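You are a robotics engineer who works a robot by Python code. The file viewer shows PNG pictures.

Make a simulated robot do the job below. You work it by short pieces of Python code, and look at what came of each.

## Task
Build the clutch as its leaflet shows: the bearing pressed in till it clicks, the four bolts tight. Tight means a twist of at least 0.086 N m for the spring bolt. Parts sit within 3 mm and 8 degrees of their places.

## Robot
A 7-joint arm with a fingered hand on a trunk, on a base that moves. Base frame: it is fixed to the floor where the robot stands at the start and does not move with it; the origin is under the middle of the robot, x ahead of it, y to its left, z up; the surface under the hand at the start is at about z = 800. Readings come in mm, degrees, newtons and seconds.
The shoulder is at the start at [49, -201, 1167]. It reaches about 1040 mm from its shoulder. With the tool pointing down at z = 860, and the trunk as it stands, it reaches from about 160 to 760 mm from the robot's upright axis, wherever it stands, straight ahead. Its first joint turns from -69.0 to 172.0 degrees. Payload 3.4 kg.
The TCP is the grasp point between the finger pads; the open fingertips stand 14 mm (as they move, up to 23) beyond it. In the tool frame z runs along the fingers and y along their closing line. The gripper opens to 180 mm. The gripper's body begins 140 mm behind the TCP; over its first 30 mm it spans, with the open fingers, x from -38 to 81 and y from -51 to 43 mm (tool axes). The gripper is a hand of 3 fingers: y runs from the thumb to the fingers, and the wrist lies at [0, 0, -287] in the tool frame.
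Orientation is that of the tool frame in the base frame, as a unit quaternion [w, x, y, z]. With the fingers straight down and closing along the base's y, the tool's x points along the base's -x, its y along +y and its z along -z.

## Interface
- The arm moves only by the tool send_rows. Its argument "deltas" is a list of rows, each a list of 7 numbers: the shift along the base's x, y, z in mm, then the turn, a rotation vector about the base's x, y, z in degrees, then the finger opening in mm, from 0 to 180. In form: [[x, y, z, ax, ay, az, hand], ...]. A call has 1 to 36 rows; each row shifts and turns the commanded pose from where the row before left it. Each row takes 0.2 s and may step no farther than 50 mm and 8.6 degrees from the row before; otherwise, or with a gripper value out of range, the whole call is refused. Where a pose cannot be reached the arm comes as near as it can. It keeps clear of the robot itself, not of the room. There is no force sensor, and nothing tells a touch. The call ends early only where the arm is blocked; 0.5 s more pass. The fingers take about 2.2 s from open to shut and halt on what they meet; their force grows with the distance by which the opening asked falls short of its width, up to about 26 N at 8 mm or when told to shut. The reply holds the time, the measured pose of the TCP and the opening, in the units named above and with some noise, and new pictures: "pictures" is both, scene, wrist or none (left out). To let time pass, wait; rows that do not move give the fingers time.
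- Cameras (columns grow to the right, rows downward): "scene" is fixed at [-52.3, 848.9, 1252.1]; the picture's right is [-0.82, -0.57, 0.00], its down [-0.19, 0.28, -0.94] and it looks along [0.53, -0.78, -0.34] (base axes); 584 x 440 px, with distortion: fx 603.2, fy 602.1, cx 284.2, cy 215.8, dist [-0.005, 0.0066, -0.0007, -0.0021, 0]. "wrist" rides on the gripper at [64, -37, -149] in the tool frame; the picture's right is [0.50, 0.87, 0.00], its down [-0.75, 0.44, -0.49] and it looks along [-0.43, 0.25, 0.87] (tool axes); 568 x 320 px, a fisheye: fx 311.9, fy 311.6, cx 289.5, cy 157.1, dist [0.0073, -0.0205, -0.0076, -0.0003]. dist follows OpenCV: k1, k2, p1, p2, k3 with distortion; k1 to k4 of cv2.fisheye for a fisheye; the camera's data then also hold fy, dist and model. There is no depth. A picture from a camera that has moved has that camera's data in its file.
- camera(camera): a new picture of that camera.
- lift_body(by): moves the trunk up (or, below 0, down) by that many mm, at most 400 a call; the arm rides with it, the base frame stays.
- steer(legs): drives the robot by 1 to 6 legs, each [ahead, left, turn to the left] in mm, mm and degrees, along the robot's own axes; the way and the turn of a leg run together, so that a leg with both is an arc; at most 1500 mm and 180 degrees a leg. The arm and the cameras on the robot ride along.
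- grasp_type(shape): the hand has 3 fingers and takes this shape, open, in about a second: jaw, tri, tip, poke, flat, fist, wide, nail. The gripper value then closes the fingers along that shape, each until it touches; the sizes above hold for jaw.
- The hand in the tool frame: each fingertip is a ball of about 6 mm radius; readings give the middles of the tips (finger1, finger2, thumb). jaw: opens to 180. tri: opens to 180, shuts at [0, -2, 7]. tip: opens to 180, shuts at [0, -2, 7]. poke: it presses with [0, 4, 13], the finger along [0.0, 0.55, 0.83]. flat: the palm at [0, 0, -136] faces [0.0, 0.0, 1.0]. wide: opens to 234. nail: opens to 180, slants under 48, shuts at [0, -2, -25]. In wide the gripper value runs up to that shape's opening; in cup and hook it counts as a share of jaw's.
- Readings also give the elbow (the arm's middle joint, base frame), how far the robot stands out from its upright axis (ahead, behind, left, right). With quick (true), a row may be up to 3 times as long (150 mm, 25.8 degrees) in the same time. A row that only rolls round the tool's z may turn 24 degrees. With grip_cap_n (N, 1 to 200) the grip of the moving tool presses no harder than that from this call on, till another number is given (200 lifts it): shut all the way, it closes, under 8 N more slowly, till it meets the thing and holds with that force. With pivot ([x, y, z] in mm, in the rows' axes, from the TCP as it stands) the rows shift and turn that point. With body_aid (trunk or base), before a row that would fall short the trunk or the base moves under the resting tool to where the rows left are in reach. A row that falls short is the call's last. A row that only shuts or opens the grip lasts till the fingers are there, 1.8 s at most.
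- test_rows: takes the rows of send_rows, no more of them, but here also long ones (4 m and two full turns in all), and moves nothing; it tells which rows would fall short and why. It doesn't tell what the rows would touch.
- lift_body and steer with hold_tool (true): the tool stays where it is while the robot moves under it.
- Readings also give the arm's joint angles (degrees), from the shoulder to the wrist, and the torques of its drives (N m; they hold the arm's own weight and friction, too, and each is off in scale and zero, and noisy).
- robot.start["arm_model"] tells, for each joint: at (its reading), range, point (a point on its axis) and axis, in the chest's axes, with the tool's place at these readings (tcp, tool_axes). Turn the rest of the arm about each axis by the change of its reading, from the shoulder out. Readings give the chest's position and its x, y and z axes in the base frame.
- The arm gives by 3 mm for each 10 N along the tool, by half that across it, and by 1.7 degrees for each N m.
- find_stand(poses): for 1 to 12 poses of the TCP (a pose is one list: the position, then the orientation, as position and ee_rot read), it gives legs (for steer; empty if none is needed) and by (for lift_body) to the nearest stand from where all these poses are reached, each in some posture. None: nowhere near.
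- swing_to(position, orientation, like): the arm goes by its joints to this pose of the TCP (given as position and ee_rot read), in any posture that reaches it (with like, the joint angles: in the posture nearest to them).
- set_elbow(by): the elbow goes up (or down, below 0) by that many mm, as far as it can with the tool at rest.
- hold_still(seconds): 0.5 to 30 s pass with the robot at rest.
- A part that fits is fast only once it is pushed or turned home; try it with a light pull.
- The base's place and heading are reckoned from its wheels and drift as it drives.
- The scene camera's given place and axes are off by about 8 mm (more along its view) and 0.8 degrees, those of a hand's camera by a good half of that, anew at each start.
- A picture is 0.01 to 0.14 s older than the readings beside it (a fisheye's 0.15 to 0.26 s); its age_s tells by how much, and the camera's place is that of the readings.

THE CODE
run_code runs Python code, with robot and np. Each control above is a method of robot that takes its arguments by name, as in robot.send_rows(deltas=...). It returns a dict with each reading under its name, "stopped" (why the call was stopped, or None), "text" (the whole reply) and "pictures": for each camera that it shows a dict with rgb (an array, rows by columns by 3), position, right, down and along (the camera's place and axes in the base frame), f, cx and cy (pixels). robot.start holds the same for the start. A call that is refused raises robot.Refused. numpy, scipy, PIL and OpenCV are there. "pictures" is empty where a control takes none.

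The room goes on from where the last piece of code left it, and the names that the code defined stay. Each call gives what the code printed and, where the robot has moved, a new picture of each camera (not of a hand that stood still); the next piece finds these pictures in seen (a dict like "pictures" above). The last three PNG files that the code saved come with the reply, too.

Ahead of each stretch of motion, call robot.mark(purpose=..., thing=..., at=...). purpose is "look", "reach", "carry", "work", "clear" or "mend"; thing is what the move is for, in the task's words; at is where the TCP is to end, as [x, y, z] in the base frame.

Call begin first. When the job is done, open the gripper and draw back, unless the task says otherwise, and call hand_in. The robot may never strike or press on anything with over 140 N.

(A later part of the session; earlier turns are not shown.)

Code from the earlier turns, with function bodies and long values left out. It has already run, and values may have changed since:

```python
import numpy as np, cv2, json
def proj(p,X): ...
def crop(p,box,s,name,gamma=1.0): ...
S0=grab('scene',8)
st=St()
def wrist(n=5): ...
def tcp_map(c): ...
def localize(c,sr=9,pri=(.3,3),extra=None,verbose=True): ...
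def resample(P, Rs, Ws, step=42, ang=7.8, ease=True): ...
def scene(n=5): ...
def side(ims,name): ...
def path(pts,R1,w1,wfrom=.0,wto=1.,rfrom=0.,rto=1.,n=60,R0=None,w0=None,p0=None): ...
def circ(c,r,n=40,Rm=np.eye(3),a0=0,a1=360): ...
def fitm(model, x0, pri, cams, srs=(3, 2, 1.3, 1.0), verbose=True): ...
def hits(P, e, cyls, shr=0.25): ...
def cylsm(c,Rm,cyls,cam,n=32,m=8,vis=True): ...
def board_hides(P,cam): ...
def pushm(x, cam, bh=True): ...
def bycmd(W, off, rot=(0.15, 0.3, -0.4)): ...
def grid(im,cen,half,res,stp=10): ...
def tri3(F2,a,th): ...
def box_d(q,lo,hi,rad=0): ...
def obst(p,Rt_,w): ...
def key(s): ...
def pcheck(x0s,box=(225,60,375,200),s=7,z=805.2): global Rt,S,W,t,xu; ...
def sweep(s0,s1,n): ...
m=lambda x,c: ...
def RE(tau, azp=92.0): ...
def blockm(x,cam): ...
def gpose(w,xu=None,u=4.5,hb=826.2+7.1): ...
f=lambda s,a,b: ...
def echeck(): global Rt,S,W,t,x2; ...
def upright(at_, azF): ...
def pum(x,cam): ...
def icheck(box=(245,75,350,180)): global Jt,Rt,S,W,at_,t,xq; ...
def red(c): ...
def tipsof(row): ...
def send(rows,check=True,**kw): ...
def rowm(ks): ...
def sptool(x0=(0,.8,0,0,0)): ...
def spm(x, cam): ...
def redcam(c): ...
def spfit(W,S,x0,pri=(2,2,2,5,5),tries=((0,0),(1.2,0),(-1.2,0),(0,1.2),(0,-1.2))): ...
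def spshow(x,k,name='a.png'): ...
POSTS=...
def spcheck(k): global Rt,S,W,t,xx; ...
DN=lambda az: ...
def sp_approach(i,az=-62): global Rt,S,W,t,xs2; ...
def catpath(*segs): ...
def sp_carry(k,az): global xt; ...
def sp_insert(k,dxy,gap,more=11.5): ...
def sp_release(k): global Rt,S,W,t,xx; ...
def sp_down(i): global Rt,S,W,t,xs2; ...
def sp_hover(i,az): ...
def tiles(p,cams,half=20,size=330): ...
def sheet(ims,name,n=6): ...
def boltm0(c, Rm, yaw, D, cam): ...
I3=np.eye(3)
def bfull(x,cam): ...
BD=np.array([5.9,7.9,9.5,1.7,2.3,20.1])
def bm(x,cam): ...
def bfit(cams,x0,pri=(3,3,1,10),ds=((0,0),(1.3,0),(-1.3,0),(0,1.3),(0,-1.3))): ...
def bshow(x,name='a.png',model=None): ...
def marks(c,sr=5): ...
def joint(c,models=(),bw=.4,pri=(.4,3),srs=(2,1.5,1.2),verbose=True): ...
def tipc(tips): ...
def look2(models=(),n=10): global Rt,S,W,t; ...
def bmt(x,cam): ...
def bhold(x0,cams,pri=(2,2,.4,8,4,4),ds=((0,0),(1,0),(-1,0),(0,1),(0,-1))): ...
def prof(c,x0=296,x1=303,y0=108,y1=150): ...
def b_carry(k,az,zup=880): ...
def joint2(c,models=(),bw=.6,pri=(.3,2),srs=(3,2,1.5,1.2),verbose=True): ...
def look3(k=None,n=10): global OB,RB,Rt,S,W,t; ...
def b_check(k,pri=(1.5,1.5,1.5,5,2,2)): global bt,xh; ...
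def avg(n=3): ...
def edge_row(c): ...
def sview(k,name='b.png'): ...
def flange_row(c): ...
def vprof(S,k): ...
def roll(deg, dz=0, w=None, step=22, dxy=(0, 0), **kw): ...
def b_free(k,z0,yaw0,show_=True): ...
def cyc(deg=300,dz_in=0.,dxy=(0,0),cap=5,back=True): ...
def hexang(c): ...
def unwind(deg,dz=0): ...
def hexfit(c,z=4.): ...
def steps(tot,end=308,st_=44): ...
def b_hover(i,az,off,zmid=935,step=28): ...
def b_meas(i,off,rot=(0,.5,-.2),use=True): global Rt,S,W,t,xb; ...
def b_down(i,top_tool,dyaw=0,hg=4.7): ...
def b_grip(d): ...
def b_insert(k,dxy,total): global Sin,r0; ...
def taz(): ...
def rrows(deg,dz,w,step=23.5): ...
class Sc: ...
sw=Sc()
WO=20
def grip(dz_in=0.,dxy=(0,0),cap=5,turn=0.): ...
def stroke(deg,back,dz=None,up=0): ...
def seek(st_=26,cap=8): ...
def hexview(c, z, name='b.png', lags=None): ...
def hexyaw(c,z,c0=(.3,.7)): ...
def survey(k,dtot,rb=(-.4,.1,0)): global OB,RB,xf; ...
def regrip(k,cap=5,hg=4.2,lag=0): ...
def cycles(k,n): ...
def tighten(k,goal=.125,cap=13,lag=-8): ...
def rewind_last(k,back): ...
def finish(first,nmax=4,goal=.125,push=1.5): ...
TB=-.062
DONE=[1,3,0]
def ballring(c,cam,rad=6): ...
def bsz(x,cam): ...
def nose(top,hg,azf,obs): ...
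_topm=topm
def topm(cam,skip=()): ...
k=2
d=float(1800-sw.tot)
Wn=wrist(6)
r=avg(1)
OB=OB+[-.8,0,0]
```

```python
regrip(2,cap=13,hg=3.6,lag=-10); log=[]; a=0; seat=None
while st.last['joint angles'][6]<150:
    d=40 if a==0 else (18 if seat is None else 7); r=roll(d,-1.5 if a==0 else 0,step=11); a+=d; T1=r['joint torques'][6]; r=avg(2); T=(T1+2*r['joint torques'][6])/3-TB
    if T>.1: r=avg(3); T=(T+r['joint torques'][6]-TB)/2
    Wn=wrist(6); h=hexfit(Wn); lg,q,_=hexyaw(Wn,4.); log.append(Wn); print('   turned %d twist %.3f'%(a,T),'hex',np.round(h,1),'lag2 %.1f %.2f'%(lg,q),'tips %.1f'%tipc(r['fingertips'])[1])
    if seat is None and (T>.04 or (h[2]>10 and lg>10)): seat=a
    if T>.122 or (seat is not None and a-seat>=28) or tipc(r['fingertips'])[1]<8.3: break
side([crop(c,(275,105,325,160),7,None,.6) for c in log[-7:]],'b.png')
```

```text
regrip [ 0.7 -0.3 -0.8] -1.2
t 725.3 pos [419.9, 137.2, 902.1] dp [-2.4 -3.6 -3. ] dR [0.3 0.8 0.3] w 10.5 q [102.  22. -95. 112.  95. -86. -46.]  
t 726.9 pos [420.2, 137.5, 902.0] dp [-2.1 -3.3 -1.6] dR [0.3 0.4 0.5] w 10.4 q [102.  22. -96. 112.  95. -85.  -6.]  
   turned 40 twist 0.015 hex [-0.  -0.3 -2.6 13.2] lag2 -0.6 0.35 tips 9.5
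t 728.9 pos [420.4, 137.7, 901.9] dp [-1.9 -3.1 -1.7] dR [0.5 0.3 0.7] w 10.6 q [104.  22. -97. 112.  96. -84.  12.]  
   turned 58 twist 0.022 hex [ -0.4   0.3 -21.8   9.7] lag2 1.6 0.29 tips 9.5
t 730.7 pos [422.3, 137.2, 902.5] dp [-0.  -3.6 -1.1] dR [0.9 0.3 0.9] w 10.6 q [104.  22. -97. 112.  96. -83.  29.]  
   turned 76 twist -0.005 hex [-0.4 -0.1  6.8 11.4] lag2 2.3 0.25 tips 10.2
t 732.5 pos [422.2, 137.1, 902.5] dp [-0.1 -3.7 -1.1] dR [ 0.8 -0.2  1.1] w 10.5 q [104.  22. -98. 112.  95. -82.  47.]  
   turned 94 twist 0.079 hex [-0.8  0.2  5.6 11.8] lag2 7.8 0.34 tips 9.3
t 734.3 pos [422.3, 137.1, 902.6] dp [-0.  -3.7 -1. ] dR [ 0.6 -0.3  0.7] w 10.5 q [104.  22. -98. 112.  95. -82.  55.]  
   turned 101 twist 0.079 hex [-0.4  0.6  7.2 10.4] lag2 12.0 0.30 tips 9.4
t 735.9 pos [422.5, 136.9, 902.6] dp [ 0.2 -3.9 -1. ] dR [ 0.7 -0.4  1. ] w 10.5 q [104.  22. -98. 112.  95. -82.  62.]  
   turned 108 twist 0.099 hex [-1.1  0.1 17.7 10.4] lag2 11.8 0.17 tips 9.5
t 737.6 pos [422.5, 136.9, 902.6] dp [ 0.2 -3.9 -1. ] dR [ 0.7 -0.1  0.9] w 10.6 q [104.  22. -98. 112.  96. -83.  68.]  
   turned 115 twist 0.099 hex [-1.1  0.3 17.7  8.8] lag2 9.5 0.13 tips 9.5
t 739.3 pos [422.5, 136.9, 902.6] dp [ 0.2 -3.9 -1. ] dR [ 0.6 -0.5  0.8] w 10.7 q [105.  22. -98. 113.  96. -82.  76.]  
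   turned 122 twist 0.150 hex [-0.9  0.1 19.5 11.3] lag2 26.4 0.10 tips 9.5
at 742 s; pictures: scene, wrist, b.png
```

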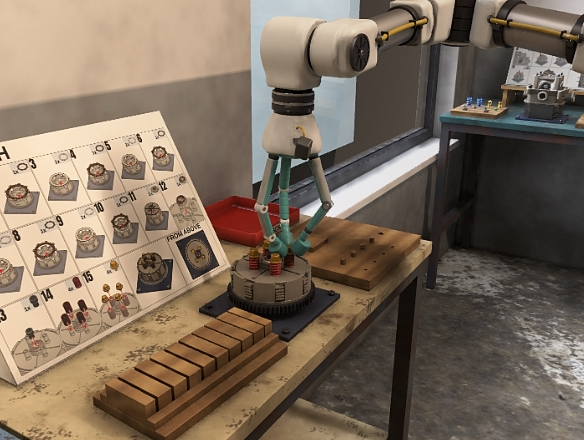

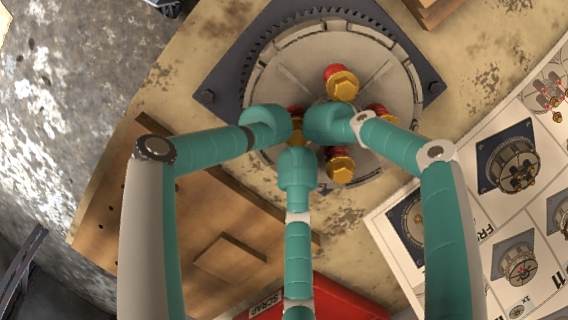

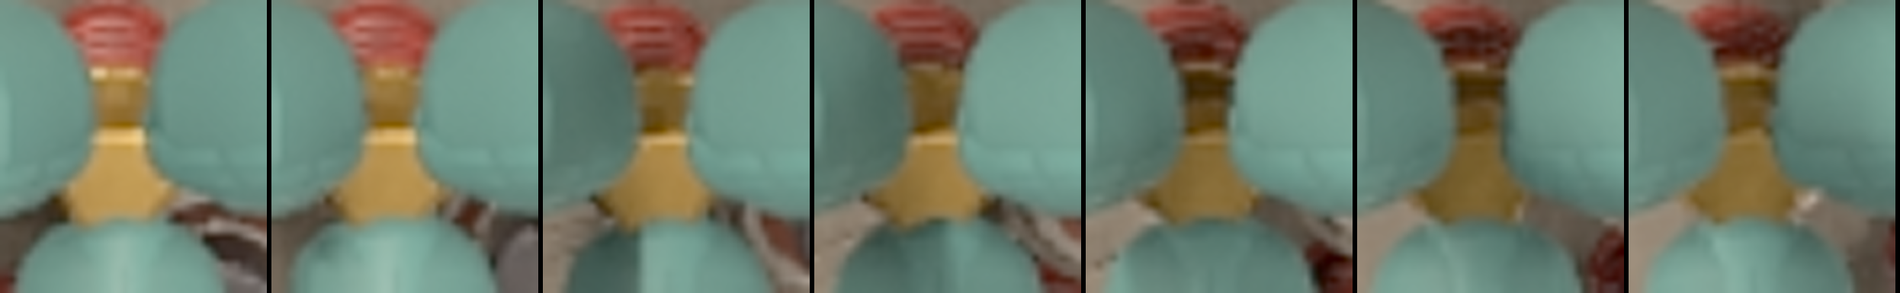

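```python
pe=st.p+[-25,-10,125]
robot.mark(purpose='clear',thing='spring bolt',at=pe.tolist())
send([[0,0,1.2,0,0,0,WO],[0,0,0,0,0,0,WO]],check=False,pictures='none'); p1=st.p+[0,0,22]
P,Rs,Ws=catpath(path([p1],st.R,WO,n=12),path([p1+[0,0,50],pe],st.R,90,p0=p1)); r=send(resample(P,Rs,Ws,step=22),pictures='none'); r=avg(2); DONE=[0,1,2,3]
RB=(.5,0,.6); W=joint2(localize(bycmd(wrist(16),np.array([-1,-2.6,-7.]),rot=RB)),(topm,)); S=scene(24); t,Rt=tcp_map(W); print(t,r['width'])
fin=[]
for k in range(4):
    zt=(np.r_[POSTS[k],894.4]-t)@Rt; lag,q,im=hexyaw(W,zt[2],zt[:2]) if False else (0,0,0)
    def m2(x,c):
        P,T,v=boltm0(x[:3],I3,x[3],BD,c); return P,T,v*(P[:,2]>x[2]-BD[1]-BD[3]-.1)
    x,sc=max((fitm(m2,[*POSTS[k],894.4,y],[.4,.4,1,15],[W,S],srs=(1.6,1.2,1),verbose=False) for y in(0,20,40)),key=lambda o:o[1]); print(k,np.round(x[:2]-POSTS[k],2),round(x[2],2),round(x[3]%60),round(sc))
u=proj(W,np.array([[439.6,157.45,870]]))[0].astype(int)
side([crop(W,(max(u[0]-100,0),max(u[1]-95,0),u[0]+100,u[1]+95),4.6,None,.7),crop(S,(220,230,325,325),9,None,.7)],'a.png')
side([crop(S0,(0,100,460,440),2,None,.8),crop(S,(0,100,460,440),2,None,.8)],'b.png')
```

```text
t 742.8 pos [421.1, 136.7, 900.2] dp [-1.2 -4.1 -4.6] dR [ 0.5 -0.3  0.7] w 18.2 q [105.  22. -98. 113.  96. -82.  76.]  
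t 744.8 pos [396.2, 125.8, 1026.5] dp [-1.1 -5.  -2.1] dR [ 0.6 -0.3  0.7] w 89.0 q [114.  24. -88. 114. 109. -91.  76.]  
loc 52 [ 0.  -0.2  0.2 -0.9 -0.2  0.4] med 0.08
joint 67 [-0.08 -0.02 -0.08 -0.21  0.9  -0.05] score 59 of 93
[ 395.7  128.6 1022. ] 89.7
0 [ 0.3 -0.1] 894.63 40 58
1 [ 0.5 -0.5] 894.34 30 77
2 [ 0.1 -0.1] 894.52 25 71
3 [-0.  -0.1] 894.74 34 79
at 746 s; pictures: scene, wrist, a.png, b.png
```

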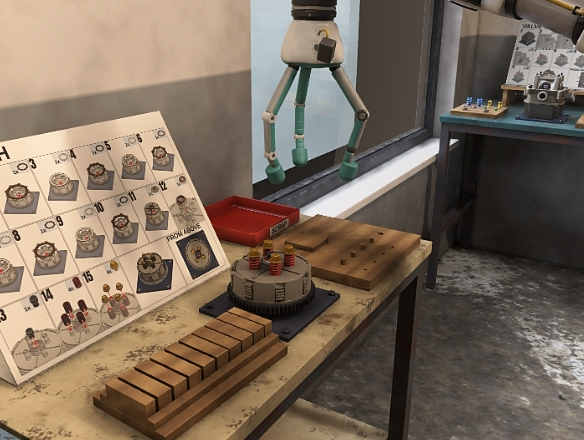

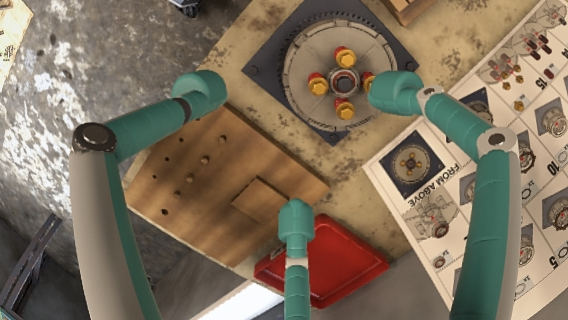

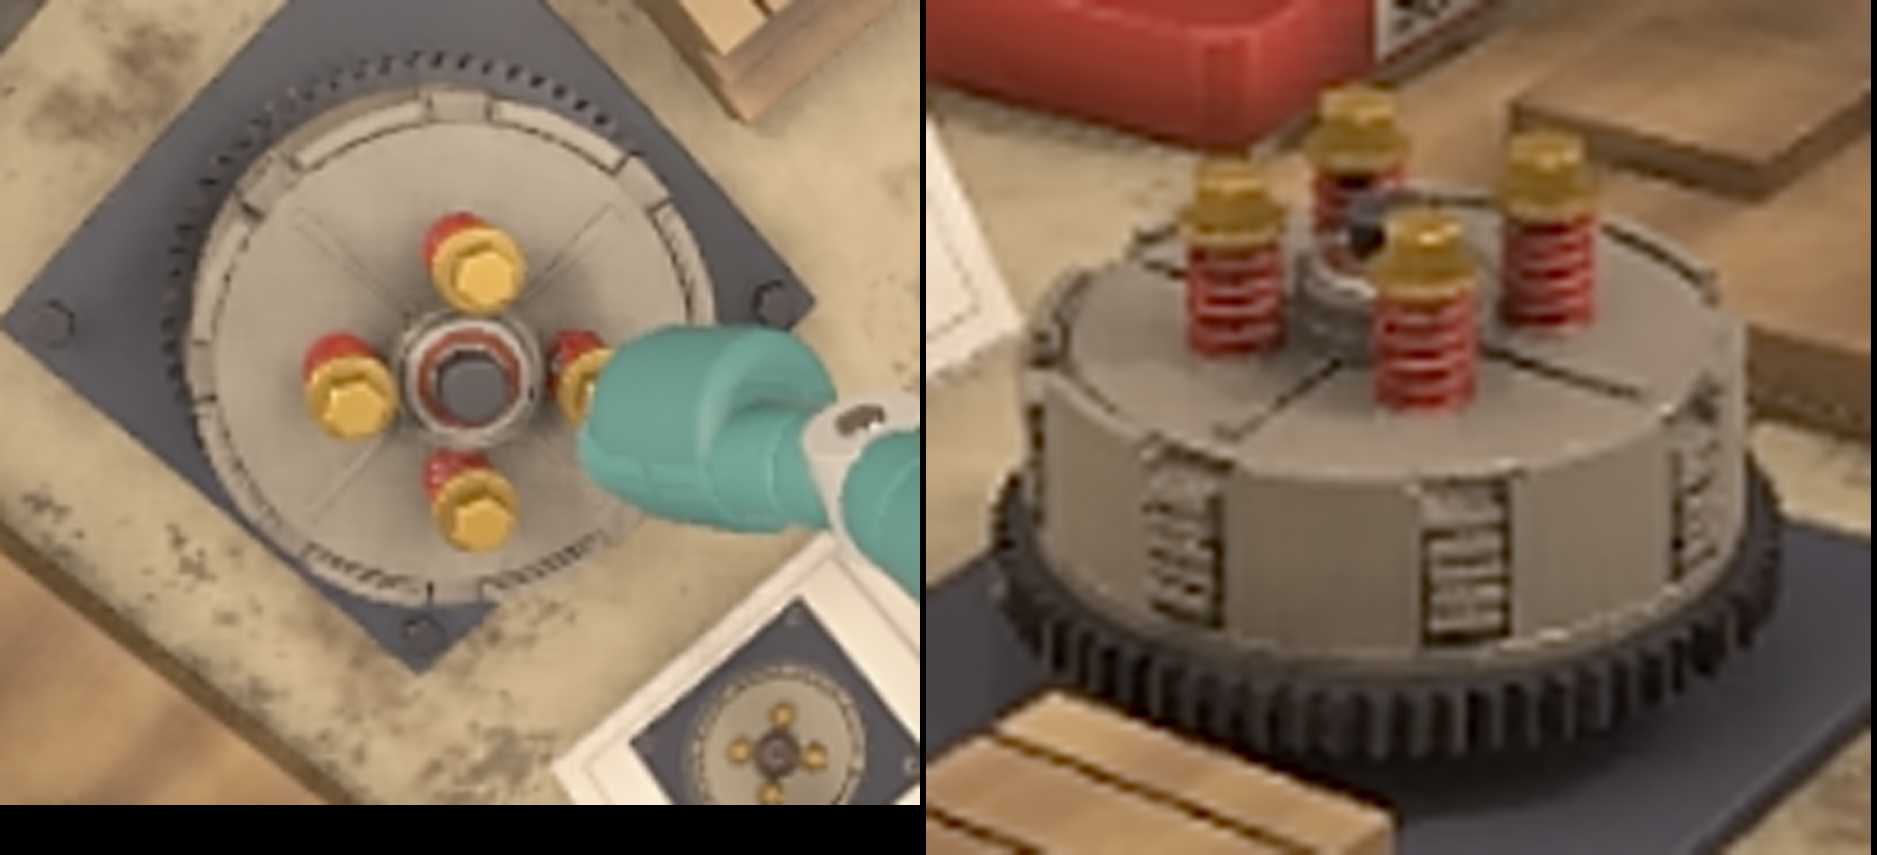

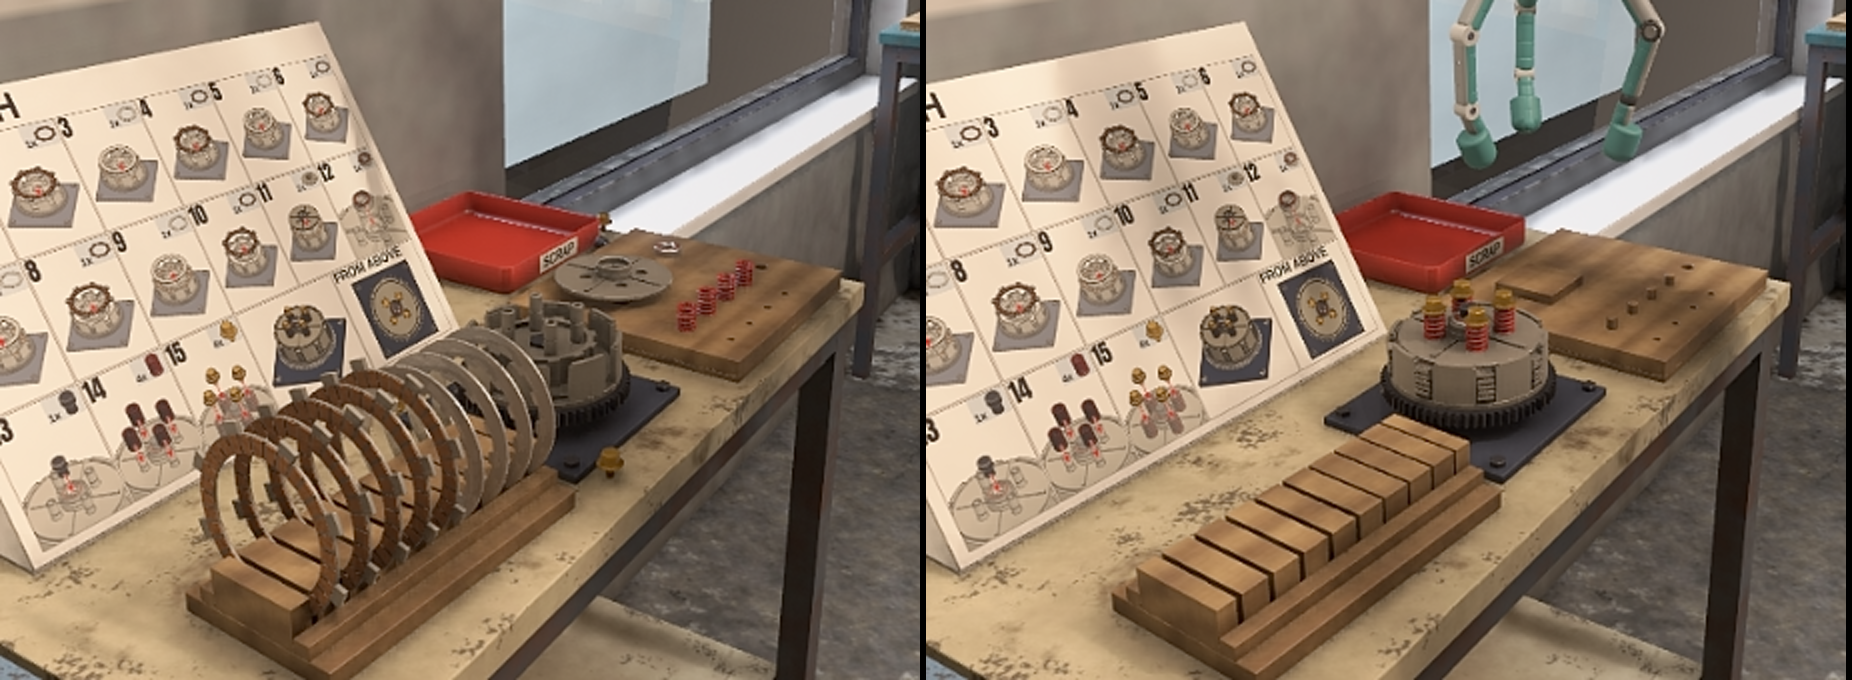

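Request:
hand_in()

```text
Handed in.
```

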